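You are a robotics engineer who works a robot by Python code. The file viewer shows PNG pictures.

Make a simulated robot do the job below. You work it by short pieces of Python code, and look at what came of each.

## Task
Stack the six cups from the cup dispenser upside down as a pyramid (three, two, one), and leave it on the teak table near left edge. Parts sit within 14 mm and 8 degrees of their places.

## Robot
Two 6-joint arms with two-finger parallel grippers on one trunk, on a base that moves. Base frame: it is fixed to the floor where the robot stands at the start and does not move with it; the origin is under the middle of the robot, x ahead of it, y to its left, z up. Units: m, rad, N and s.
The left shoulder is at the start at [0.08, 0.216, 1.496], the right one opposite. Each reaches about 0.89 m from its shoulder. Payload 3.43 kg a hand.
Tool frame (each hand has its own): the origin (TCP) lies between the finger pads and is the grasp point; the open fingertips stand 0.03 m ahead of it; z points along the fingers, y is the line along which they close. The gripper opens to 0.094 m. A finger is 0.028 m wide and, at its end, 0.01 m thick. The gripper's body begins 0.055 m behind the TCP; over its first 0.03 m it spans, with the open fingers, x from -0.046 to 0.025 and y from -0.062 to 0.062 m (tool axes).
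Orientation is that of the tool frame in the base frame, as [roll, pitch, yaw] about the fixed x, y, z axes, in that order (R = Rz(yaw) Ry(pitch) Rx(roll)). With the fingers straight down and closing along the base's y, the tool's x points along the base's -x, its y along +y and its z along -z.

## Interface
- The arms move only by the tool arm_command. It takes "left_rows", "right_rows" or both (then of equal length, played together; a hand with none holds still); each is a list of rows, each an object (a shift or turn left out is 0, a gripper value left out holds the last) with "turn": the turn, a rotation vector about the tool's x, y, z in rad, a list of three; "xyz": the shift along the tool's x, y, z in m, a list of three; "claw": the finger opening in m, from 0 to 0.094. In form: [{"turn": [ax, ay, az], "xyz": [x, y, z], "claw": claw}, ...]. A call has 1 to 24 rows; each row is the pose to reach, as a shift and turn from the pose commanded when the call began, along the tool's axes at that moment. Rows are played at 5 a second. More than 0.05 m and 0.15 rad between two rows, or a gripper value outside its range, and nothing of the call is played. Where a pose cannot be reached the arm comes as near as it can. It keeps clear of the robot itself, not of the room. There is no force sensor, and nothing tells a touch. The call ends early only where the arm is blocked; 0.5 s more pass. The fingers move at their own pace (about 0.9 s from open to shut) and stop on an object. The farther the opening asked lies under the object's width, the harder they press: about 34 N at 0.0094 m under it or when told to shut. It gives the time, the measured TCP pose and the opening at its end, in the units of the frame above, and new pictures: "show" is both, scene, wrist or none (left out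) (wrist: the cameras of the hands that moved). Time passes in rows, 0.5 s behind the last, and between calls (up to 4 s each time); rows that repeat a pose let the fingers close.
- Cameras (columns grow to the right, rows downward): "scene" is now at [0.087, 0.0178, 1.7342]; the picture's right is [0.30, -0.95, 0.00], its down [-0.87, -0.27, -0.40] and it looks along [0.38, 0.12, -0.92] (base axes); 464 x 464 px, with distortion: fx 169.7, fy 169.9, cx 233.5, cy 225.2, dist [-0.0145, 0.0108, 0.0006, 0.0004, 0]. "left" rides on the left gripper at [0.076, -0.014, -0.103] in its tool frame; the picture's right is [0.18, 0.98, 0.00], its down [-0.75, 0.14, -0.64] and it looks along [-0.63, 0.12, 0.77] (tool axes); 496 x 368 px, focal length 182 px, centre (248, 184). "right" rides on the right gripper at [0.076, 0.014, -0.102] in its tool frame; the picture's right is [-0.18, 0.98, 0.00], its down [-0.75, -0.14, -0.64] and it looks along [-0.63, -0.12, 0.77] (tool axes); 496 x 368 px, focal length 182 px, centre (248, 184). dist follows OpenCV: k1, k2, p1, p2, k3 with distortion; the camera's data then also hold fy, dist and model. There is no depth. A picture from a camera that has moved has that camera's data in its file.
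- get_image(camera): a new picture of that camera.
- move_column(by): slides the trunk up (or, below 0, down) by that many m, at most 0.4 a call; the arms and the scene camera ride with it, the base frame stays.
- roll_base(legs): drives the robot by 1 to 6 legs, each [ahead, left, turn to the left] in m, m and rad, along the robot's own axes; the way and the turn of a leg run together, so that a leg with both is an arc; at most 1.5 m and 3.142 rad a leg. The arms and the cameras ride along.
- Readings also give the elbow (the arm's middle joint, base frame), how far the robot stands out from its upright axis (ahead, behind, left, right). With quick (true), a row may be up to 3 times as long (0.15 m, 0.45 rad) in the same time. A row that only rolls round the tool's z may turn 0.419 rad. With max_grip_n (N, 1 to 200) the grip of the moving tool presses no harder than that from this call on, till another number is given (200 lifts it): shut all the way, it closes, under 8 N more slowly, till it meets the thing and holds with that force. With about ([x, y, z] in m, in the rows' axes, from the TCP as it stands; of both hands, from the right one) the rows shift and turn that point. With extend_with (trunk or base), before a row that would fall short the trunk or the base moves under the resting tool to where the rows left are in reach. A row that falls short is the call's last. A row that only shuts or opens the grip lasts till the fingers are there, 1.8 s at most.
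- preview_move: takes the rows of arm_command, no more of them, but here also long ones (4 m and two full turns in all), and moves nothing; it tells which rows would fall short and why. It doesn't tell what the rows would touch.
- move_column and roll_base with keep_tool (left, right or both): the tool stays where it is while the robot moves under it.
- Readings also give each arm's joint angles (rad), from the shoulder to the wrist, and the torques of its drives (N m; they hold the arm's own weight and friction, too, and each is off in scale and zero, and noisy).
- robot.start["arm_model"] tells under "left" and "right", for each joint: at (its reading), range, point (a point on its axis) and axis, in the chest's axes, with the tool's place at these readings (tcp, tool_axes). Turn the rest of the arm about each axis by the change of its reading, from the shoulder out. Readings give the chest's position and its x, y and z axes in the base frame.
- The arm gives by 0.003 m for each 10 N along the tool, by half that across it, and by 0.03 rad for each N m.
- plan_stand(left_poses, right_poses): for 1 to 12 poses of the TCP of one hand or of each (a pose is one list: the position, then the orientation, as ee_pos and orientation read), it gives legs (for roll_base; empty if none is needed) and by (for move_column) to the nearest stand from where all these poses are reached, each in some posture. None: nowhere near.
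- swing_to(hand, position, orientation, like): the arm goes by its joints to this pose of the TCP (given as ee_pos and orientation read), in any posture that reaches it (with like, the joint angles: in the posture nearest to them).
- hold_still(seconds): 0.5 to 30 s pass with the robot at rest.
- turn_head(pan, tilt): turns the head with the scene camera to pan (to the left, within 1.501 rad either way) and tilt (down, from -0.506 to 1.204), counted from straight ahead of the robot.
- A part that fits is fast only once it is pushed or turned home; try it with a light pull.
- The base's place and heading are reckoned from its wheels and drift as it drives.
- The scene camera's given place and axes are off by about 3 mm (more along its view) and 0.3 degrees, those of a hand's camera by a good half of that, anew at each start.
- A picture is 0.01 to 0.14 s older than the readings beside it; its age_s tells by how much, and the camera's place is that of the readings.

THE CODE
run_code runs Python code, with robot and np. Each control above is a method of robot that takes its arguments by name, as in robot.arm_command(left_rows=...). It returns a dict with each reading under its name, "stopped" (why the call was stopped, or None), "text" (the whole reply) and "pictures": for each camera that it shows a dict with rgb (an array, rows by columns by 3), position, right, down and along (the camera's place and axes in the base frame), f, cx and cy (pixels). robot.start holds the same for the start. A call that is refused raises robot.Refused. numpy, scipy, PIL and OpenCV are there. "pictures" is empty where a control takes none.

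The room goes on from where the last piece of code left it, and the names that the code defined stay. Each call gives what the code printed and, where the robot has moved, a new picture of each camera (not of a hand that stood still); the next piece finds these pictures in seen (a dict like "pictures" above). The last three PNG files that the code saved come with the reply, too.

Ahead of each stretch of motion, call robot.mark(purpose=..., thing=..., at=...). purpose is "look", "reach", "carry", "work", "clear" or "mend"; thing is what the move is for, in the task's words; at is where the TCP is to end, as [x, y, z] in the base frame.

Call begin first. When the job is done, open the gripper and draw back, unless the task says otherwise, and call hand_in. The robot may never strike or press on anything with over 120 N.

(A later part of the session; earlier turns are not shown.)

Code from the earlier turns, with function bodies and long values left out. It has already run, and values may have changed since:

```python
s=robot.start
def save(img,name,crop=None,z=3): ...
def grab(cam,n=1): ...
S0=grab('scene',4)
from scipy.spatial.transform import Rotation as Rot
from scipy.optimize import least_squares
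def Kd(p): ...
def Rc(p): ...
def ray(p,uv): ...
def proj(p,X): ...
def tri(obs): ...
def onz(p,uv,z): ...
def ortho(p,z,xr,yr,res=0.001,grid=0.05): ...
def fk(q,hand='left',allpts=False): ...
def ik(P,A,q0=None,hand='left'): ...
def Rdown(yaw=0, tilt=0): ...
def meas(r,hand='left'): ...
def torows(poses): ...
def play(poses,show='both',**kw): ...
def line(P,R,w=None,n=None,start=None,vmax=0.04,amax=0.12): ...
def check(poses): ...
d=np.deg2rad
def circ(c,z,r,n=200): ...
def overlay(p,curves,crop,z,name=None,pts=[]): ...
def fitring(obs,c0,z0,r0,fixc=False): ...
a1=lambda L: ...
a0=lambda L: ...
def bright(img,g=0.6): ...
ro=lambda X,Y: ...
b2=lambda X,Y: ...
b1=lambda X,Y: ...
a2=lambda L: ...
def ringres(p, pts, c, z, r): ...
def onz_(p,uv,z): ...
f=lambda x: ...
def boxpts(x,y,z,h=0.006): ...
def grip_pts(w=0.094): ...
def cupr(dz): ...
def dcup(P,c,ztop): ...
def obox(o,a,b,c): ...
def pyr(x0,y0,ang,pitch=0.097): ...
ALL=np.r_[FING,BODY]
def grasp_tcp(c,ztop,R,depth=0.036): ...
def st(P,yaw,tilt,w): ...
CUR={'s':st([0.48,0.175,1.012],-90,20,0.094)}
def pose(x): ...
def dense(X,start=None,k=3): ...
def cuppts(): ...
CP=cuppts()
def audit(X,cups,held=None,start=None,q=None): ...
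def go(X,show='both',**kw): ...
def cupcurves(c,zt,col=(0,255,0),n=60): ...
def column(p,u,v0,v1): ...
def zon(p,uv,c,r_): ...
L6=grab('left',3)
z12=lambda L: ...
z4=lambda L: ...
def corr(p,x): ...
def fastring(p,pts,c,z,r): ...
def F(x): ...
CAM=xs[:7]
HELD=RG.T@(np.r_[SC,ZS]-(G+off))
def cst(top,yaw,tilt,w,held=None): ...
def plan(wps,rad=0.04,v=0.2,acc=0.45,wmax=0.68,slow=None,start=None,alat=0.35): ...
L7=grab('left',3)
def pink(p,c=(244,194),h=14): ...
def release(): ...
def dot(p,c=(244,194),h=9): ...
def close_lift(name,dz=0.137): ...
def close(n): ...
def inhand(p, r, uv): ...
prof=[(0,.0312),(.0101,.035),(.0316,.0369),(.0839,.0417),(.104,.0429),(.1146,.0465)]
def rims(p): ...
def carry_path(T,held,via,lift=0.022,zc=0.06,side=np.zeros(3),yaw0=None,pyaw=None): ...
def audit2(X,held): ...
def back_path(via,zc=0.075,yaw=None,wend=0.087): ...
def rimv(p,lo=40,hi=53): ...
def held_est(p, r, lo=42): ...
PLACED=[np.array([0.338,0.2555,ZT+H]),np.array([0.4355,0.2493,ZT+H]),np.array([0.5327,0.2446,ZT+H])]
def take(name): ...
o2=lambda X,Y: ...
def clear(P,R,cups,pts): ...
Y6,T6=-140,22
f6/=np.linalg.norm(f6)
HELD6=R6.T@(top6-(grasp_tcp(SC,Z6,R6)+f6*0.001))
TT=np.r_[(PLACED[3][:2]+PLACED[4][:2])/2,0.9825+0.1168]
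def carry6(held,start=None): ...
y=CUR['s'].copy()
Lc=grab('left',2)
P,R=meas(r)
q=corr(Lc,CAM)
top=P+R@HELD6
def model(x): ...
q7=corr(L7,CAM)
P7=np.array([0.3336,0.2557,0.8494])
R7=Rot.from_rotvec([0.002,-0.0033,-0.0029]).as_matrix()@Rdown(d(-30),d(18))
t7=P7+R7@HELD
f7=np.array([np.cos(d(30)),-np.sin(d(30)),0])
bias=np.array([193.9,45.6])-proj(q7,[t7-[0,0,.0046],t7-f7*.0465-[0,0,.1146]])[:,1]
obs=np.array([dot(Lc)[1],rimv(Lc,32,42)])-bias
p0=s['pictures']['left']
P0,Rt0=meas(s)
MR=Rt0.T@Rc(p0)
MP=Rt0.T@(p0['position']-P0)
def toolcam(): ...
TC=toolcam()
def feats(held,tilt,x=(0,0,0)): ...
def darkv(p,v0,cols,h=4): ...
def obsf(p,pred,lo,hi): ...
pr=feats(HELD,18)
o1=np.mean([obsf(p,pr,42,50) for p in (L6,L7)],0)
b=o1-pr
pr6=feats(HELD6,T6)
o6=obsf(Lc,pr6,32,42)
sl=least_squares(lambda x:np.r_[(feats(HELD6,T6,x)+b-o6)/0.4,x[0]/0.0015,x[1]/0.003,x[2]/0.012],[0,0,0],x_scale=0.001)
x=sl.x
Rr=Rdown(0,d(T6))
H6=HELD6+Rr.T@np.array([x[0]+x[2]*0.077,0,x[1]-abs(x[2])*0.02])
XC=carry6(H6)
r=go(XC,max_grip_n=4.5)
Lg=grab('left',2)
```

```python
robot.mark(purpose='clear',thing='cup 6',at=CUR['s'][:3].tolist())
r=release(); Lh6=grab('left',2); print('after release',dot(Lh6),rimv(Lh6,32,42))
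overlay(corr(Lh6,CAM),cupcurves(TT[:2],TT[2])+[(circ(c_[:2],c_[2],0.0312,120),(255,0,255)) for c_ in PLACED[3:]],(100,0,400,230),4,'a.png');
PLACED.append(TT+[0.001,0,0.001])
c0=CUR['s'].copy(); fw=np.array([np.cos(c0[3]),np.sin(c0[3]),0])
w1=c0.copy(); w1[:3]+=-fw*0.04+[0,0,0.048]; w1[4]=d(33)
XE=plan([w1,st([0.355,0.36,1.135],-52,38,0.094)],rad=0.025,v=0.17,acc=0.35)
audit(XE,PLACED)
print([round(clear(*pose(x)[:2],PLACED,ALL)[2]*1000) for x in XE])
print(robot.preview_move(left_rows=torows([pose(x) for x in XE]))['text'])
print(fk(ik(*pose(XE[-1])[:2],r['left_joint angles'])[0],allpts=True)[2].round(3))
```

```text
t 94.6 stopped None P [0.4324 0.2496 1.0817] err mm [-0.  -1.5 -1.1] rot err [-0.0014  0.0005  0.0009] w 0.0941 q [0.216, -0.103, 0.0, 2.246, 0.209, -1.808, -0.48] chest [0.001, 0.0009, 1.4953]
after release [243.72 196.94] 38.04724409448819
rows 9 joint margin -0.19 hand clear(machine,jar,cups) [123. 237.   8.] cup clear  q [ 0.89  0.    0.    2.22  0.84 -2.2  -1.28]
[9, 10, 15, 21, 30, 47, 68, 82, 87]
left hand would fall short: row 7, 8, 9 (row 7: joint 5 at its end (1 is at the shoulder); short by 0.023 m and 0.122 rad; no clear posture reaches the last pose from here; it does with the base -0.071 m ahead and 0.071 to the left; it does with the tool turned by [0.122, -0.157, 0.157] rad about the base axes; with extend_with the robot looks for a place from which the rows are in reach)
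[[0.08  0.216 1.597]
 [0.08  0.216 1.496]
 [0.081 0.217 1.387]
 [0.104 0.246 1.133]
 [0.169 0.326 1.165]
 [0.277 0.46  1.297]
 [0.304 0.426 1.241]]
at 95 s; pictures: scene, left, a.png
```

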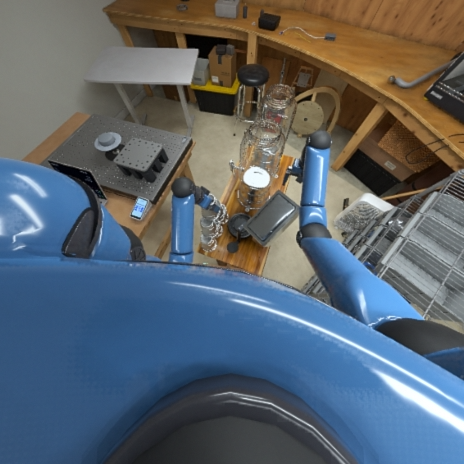

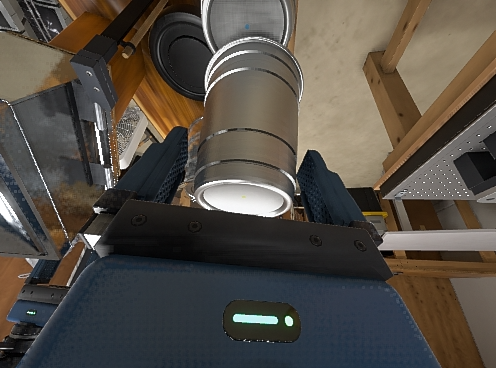

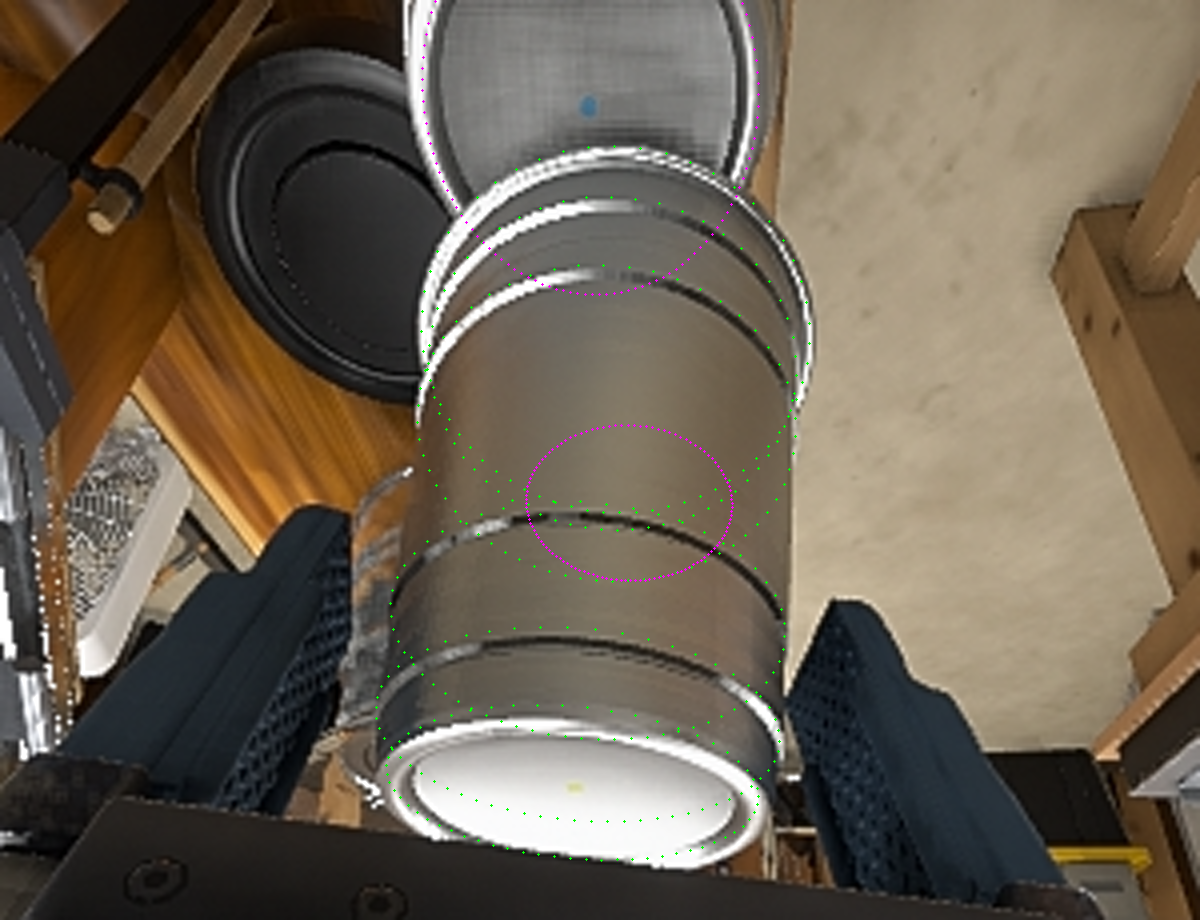

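```python
c0=CUR['s'].copy()
w1=c0.copy(); w1[:3]+=-fw*0.045+[0,0,0.042]; w1[4]=d(33)
best=None
for P_,yw,tl in [([0.335,0.345,1.11],-32,40),([0.33,0.335,1.11],-28,42),([0.325,0.32,1.115],-24,42)]:
    XE=plan([w1,st(P_,yw,tl,0.094)],rad=0.022,v=0.15,acc=0.3)
    qe=audit(XE,PLACED); cl=[round(clear(*pose(x)[:2],PLACED,ALL)[2]*1000) for x in XE]; print(cl)
    pv=robot.preview_move(left_rows=torows([pose(x) for x in XE]))['text']; print(pv)
    if 'every row' in pv and qe[5]>-1.96 and min(cl)>=7: best=XE; break
if best is not None:
    robot.mark(purpose='clear',thing='the finished cup pyramid',at=best[-1,:3].tolist())
    r=go(best)
    LE=grab('left',3); SE=grab('scene',4)
    cur=sum([[(circ(c_[:2],c_[2]-dz,r_,70),(0,255,0)) for dz,r_ in (prof[0],prof[-1])] for c_ in PLACED],[])
    save(LE['rgb'][::-1,::-1].copy(),'a.png',None,3)
    overlay(corr(LE,CAM),cur,(100,0,400,260),4,'b.png')
    save(SE['rgb'],'c.png',(175,150,315,290),8)
```

```text
rows 9 joint margin 0.07 hand clear(machine,jar,cups) [123. 237.   8.] cup clear  q [ 0.95 -0.23  0.    2.34  0.76 -1.94 -1.16]
[8, 10, 13, 19, 25, 41, 60, 72, 76]
left hand would fall short: row 6, 7, 8, 9 (row 6: the arm would meet the robot's body; short by 0.011 m and 0.035 rad; no clear posture reaches the last pose from here; it does with the base -0.071 m ahead and 0.071 to the left; with extend_with the robot looks for a place from which the rows are in reach)
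rows 8 joint margin 0.10 hand clear(machine,jar,cups) [123. 237.   8.] cup clear  q [ 0.96 -0.3   0.    2.38  0.77 -1.87 -1.13]
[9, 10, 16, 22, 35, 55, 69, 74]
left hand would fall short: row 5, 6, 7, 8 (row 5: the arm would meet the robot's body; short by 0.011 m and 0.017 rad; the last pose is in reach with the trunk moved by -0.05 m; with extend_with the robot looks for a place from which the rows are in reach)
rows 8 joint margin 0.09 hand clear(machine,jar,cups) [123. 237.   8.] cup clear  q [ 0.93 -0.37  0.    2.45  0.74 -1.81 -1.06]
[8, 10, 15, 23, 36, 55, 68, 73]
left hand would fall short: row 5, 6, 7, 8 (row 5: the arm would meet the robot's body; short by 0.011 m and 0.017 rad; no clear posture reaches the last pose from here; it does with the base -0.071 m ahead and 0.071 to the left; with extend_with the robot looks for a place from which the rows are in reach)
at 95 s; pictures: scene
```

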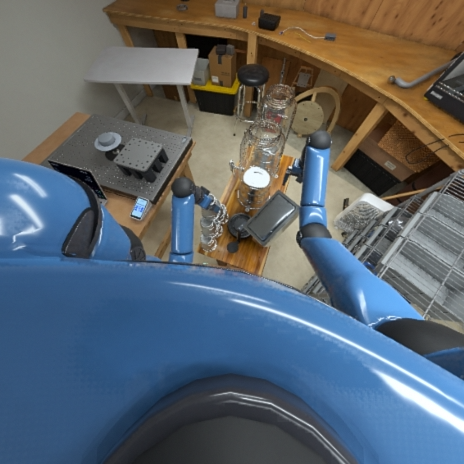

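```python
c0=CUR['s'].copy()
w1=c0.copy(); w1[:3]+=-fw*0.012+[0,0,0.062]; w1[4]=d(33)
best=None
for P_,yw,tl in [([0.44,0.40,1.115],-45,42),([0.45,0.40,1.11],-40,42),([0.45,0.39,1.12],-30,40),([0.46,0.39,1.12],-20,38)]:
    XE=plan([w1,st(P_,yw,tl,0.094)],rad=0.018,v=0.15,acc=0.3)
    qe=audit(XE,PLACED); cl=[round(clear(*pose(x)[:2],PLACED,ALL)[2]*1000) for x in dense(XE,k=2)]; print(cl)
    pv=robot.preview_move(left_rows=torows([pose(x) for x in XE]))['text']; print(pv[:200])
    if 'every row' in pv and qe[5]>-1.97 and min(cl)>=7: best=XE; break
print(None if best is None else best.round(3))
```

```text
rows 11 joint margin 0.04 hand clear(machine,jar,cups) [123. 237.   1.] cup clear  q [ 0.82  0.15  0.    1.94  0.81 -1.97 -1.23]
[8, 8, 8, 9, 10, 11, 14, 14, 14, 10, 9, 6, 3, 0, 3, 8, 14, 24, 36, 44, 52, 55, 58]
every row is in reach
rows 11 joint margin 0.11 hand clear(machine,jar,cups) [123. 237.  -3.] cup clear  q [ 0.8   0.13  0.    1.95  0.78 -1.89 -1.17]
[8, 8, 8, 9, 10, 11, 14, 14, 14, 10, 7, 4, 2, -2, -1, 2, 10, 21, 33, 41, 49, 51, 54]
every row is in reach
rows 11 joint margin 0.15 hand clear(machine,jar,cups) [123. 237.  -1.] cup clear  q [ 0.75  0.07  0.    2.07  0.69 -1.83 -0.99]
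[8, 8, 8, 9, 10, 11, 13, 14, 14, 11, 9, 7, 5, 3, 0, 1, 7, 16, 26, 33, 40, 42, 45]
every row is in reach
rows 11 joint margin 0.15 hand clear(machine,jar,cups) [123. 237.  -2.] cup clear  q [ 0.69  0.05  0.    2.11  0.57 -1.75 -0.82]
[8, 8, 8, 9, 10, 11, 13, 14, 14, 10, 9, 7, 5, 2, 0, -2, 6, 18, 30, 37, 44, 46, 49]
every row is in reach
None
at 95 s; pictures: scene
```

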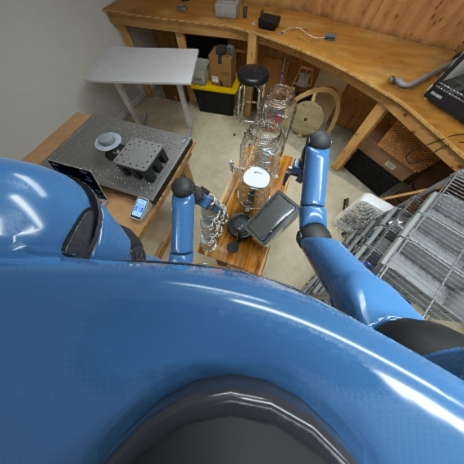

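```python
w1=c0.copy(); w1[:3]+=-fw*0.02+[0,0,0.082]; w1[4]=d(39)
best=None
for P_,yw,tl in [([0.44,0.38,1.16],-32,48),([0.44,0.37,1.16],-25,47),([0.45,0.37,1.16],-18,45)]:
    XE=plan([w1,st(P_,yw,tl,0.094)],rad=0.018,v=0.15,acc=0.3)
    qe=audit(XE,PLACED); cl=[round(clear(*pose(x)[:2],PLACED,ALL)[2]*1000) for x in dense(XE,k=2)]; print(cl)
    pv=robot.preview_move(left_rows=torows([pose(x) for x in XE]))['text']; print(pv[:200])
    if 'every row' in pv and qe[5]>-1.98 and min(cl)>=7 and min(cl[10:])>=22: best=XE; break
if best is not None:
    robot.mark(purpose='clear',thing='the finished cup pyramid',at=best[-1,:3].tolist())
    r=go(best)
    LE=grab('left',3); SE=grab('scene',4)
    cur=sum([[(circ(c_[:2],c_[2]-dz,r_,70),(0,255,0)) for dz,r_ in (prof[0],prof[-1])] for c_ in PLACED],[])
    save(LE['rgb'][::-1,::-1].copy(),'a.png',None,3)
    overlay(SE,cur,(190,185,260,260),14,'b.png')
    save(SE['rgb'],'c.png',(175,150,315,290),8)
```

```text
rows 11 joint margin 0.08 hand clear(machine,jar,cups) [123. 237.   8.] cup clear  q [ 0.81  0.06  0.    2.15  0.86 -1.86 -0.96]
[8, 8, 8, 9, 10, 11, 14, 18, 25, 28, 32, 31, 32, 31, 31, 31, 31, 34, 39, 44, 50, 52, 54]
every row is in reach
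t 97.3 stopped None P [0.4404 0.38   1.1594] err mm [ 0.4  0.  -0.6] rot err [-0.0023  0.0047 -0.003 ] w 0.0941 q [0.815, 0.068, 0.0, 2.145, 0.866, -1.864, -0.958] chest [0.0009, 0.001, 1.4953]
at 97 s; pictures: scene, left, a.png, b.png, c.png
```

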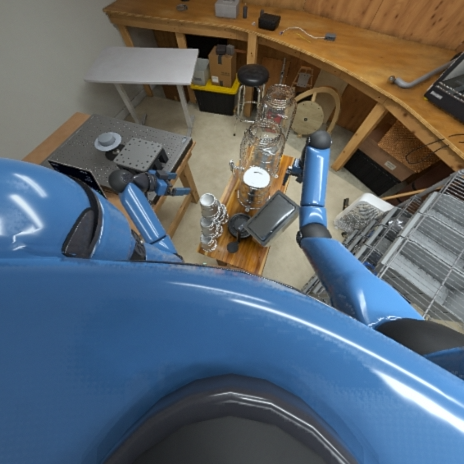

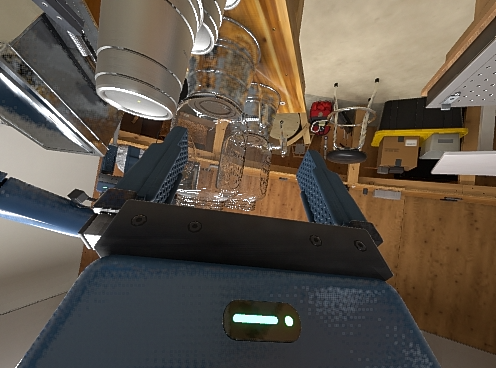

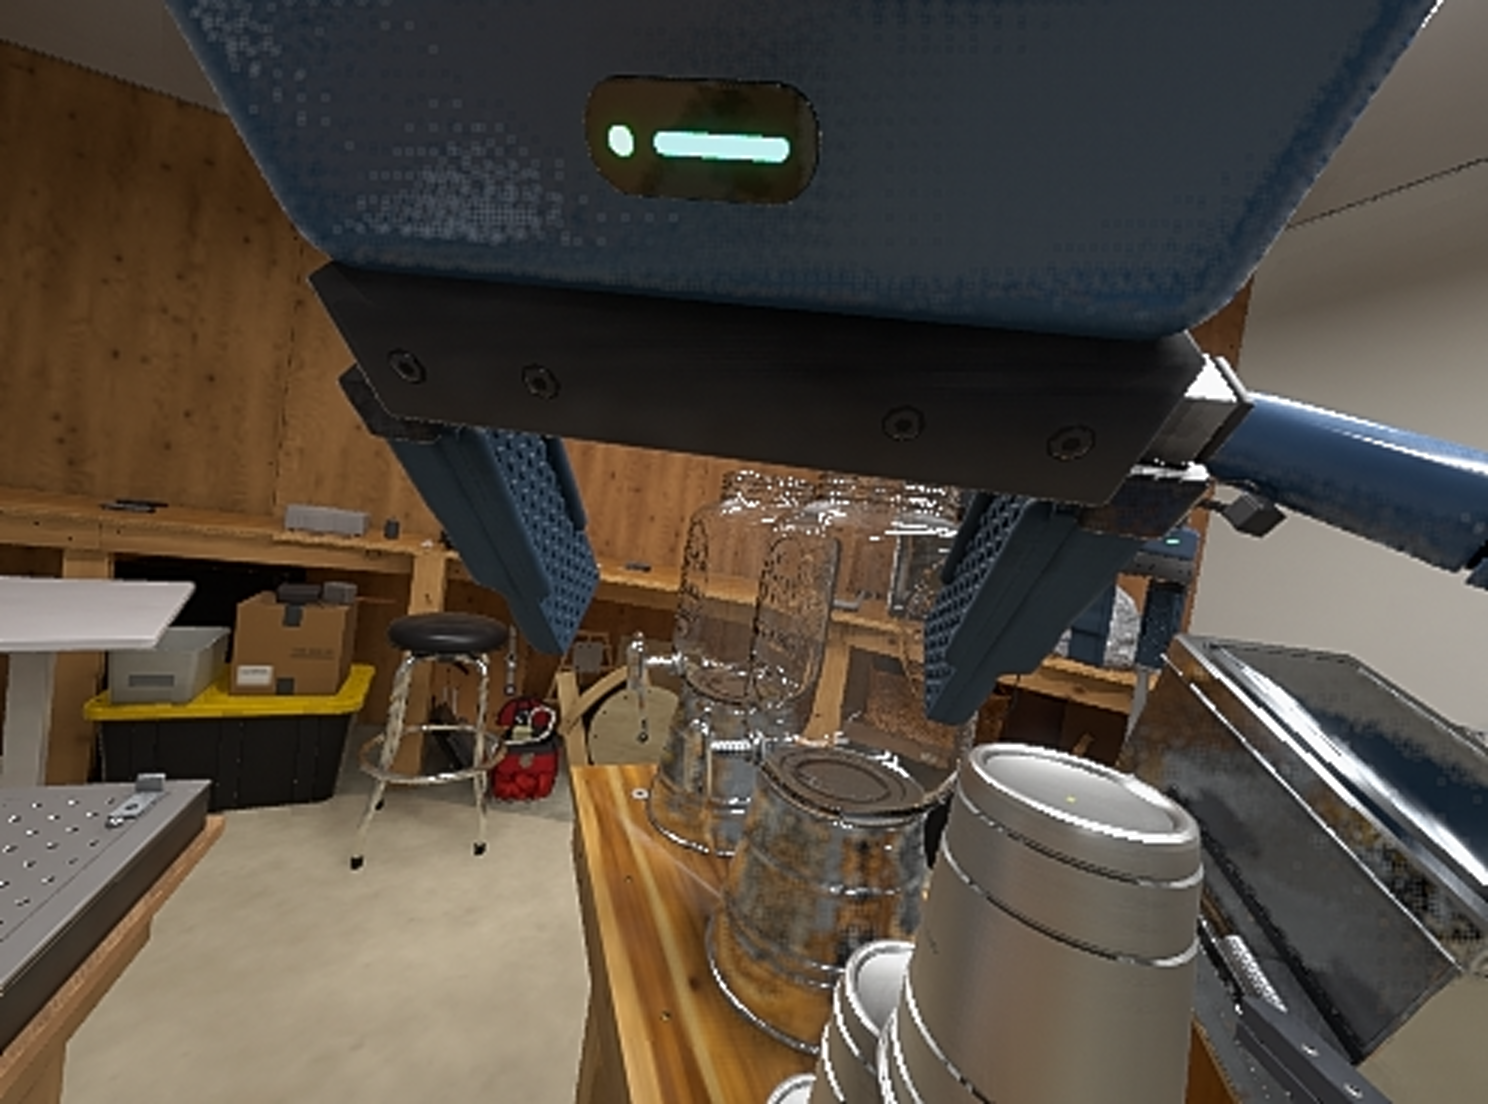

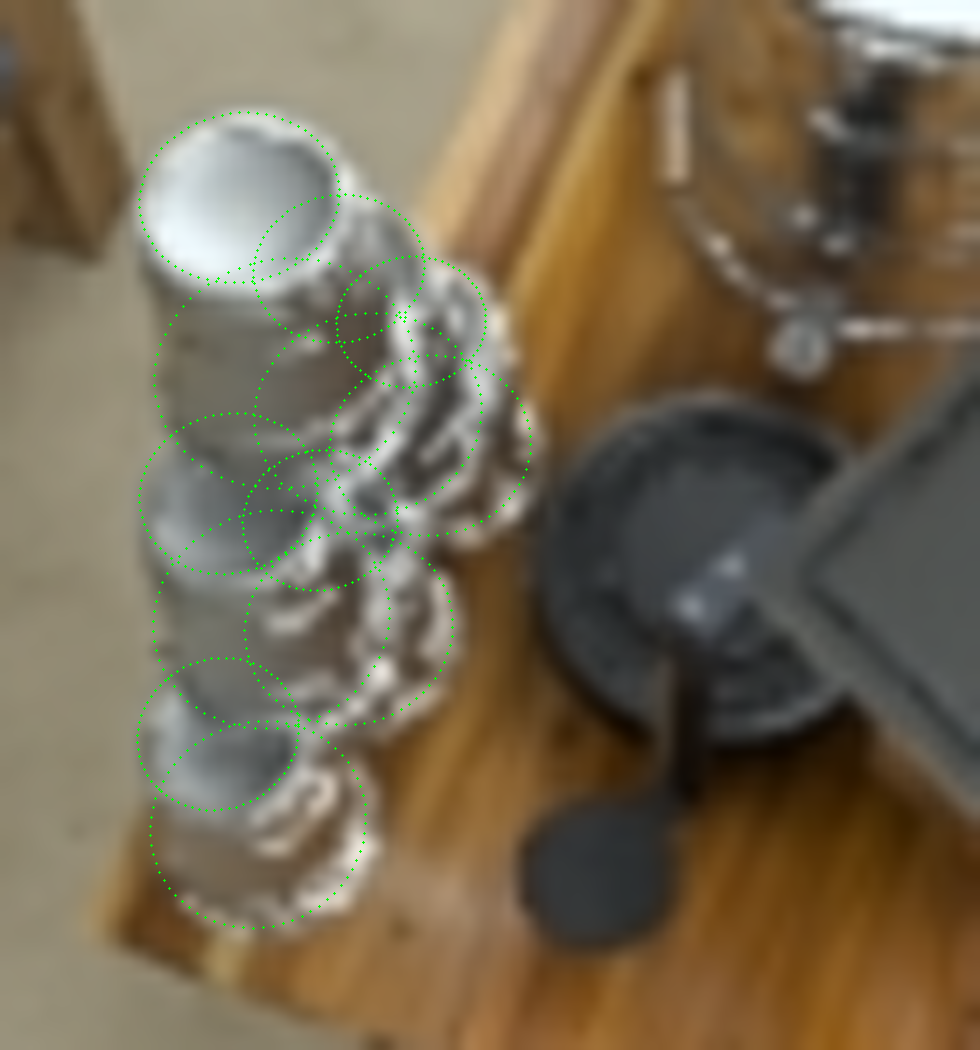

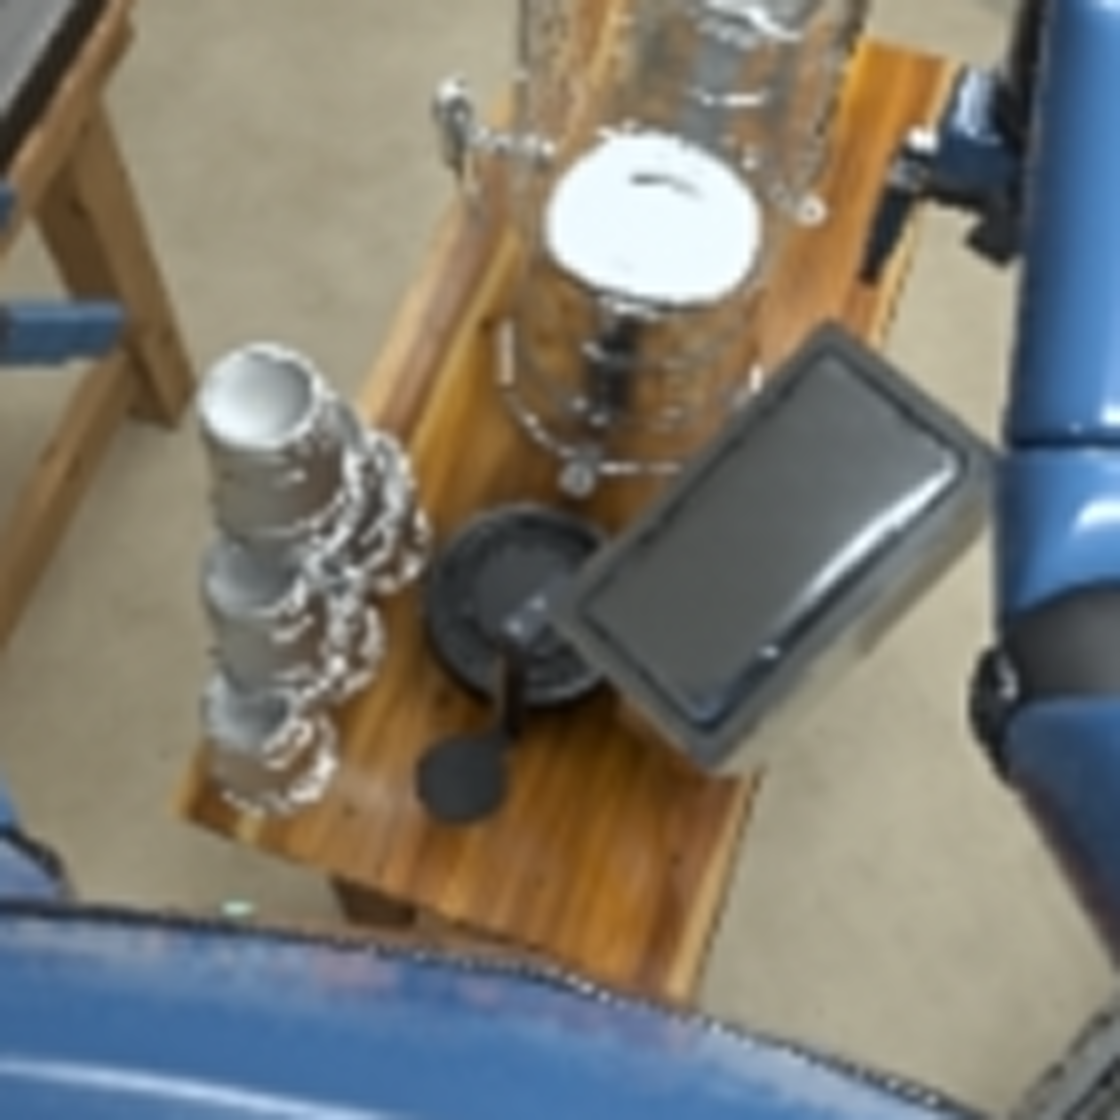

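```python
u=dot(LE,(139,102),5); print(u)
print('top cup dot',tri([(corr(LE,CAM),u),(corr(Lh6,CAM),dot(Lh6))]),'target',TT-[0,0,0.0046])
print(np.round(PLACED,4))
cur=sum([[(circ(c_[:2],c_[2]-dz,r_,90),(0,255,0)) for dz,r_ in prof] for c_ in (PLACED[5],PLACED[4],PLACED[2])],[])
overlay(corr(LE,CAM),cur,(80,0,270,135),6,'a.png')
SE2=grab('scene',4)
df=np.abs(SE2['rgb'].astype(float)-S0['rgb'].astype(float)*SE2['rgb'].mean()/S0['rgb'].mean()).mean(2)
save(np.concatenate([S0['rgb'],SE2['rgb'],np.repeat(np.clip(df*3,0,255).astype(np.uint8)[...,None],3,2)],1)[:330],'b.png',None,1.3)
```

```text
[139.06 101.52]
top cup dot (array([0.4379, 0.2495, 1.0966]), [[0.0, 0.1], [0.0, -0.2]]) target [0.43705 0.2494  1.0947 ]
[[0.338  0.2555 0.8648]
 [0.4355 0.2493 0.8648]
 [0.5327 0.2446 0.8648]
 [0.3885 0.2522 0.9825]
 [0.4856 0.2466 0.9825]
 [0.438  0.2494 1.1003]]
at 97 s; pictures: a.png, b.png
```

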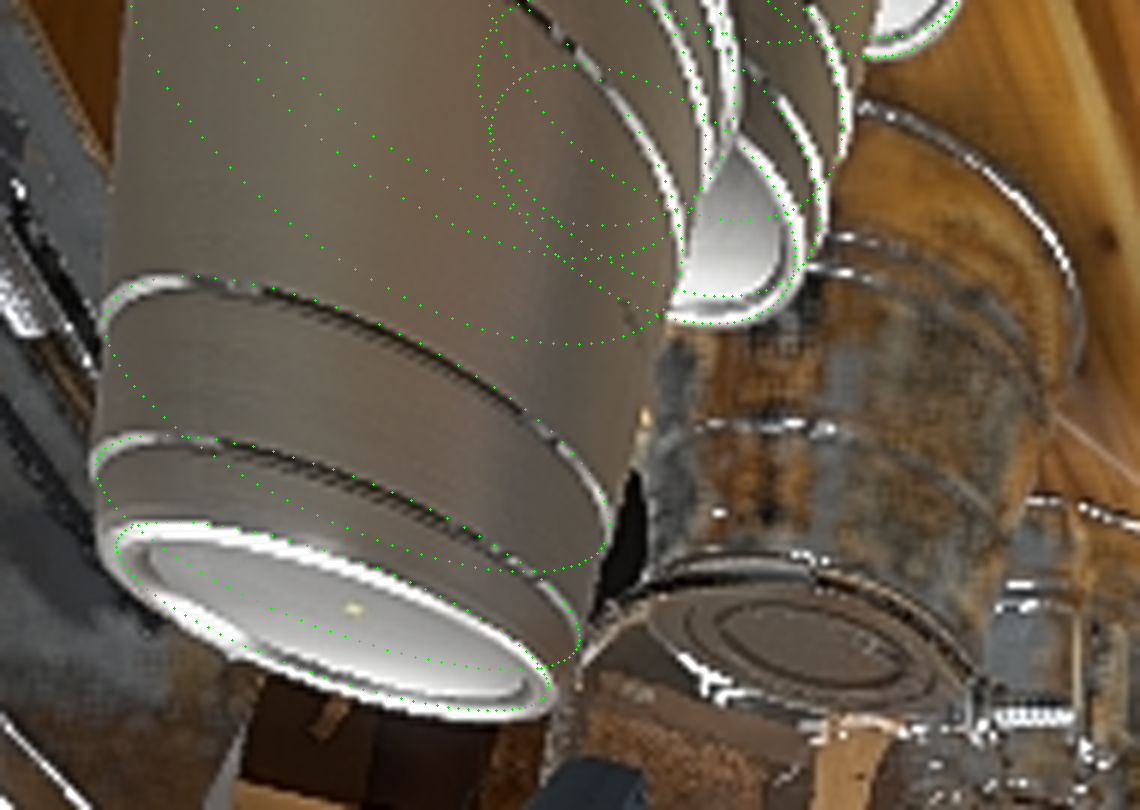

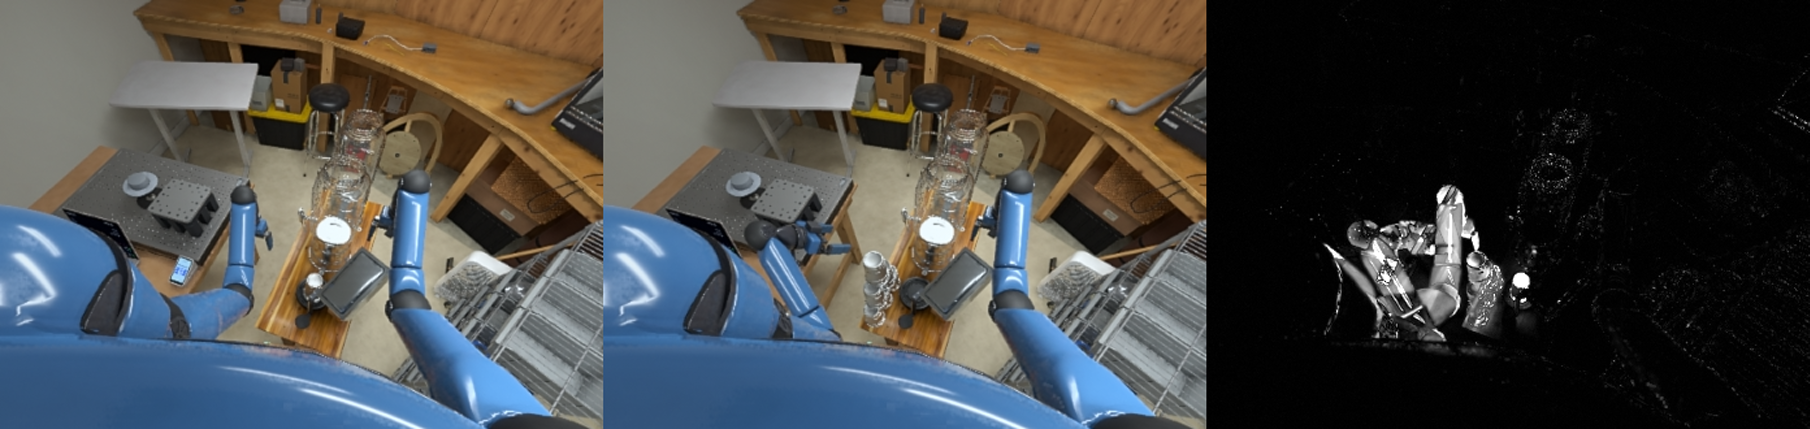

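Request:
hand_in()

```text
Handed in.
```

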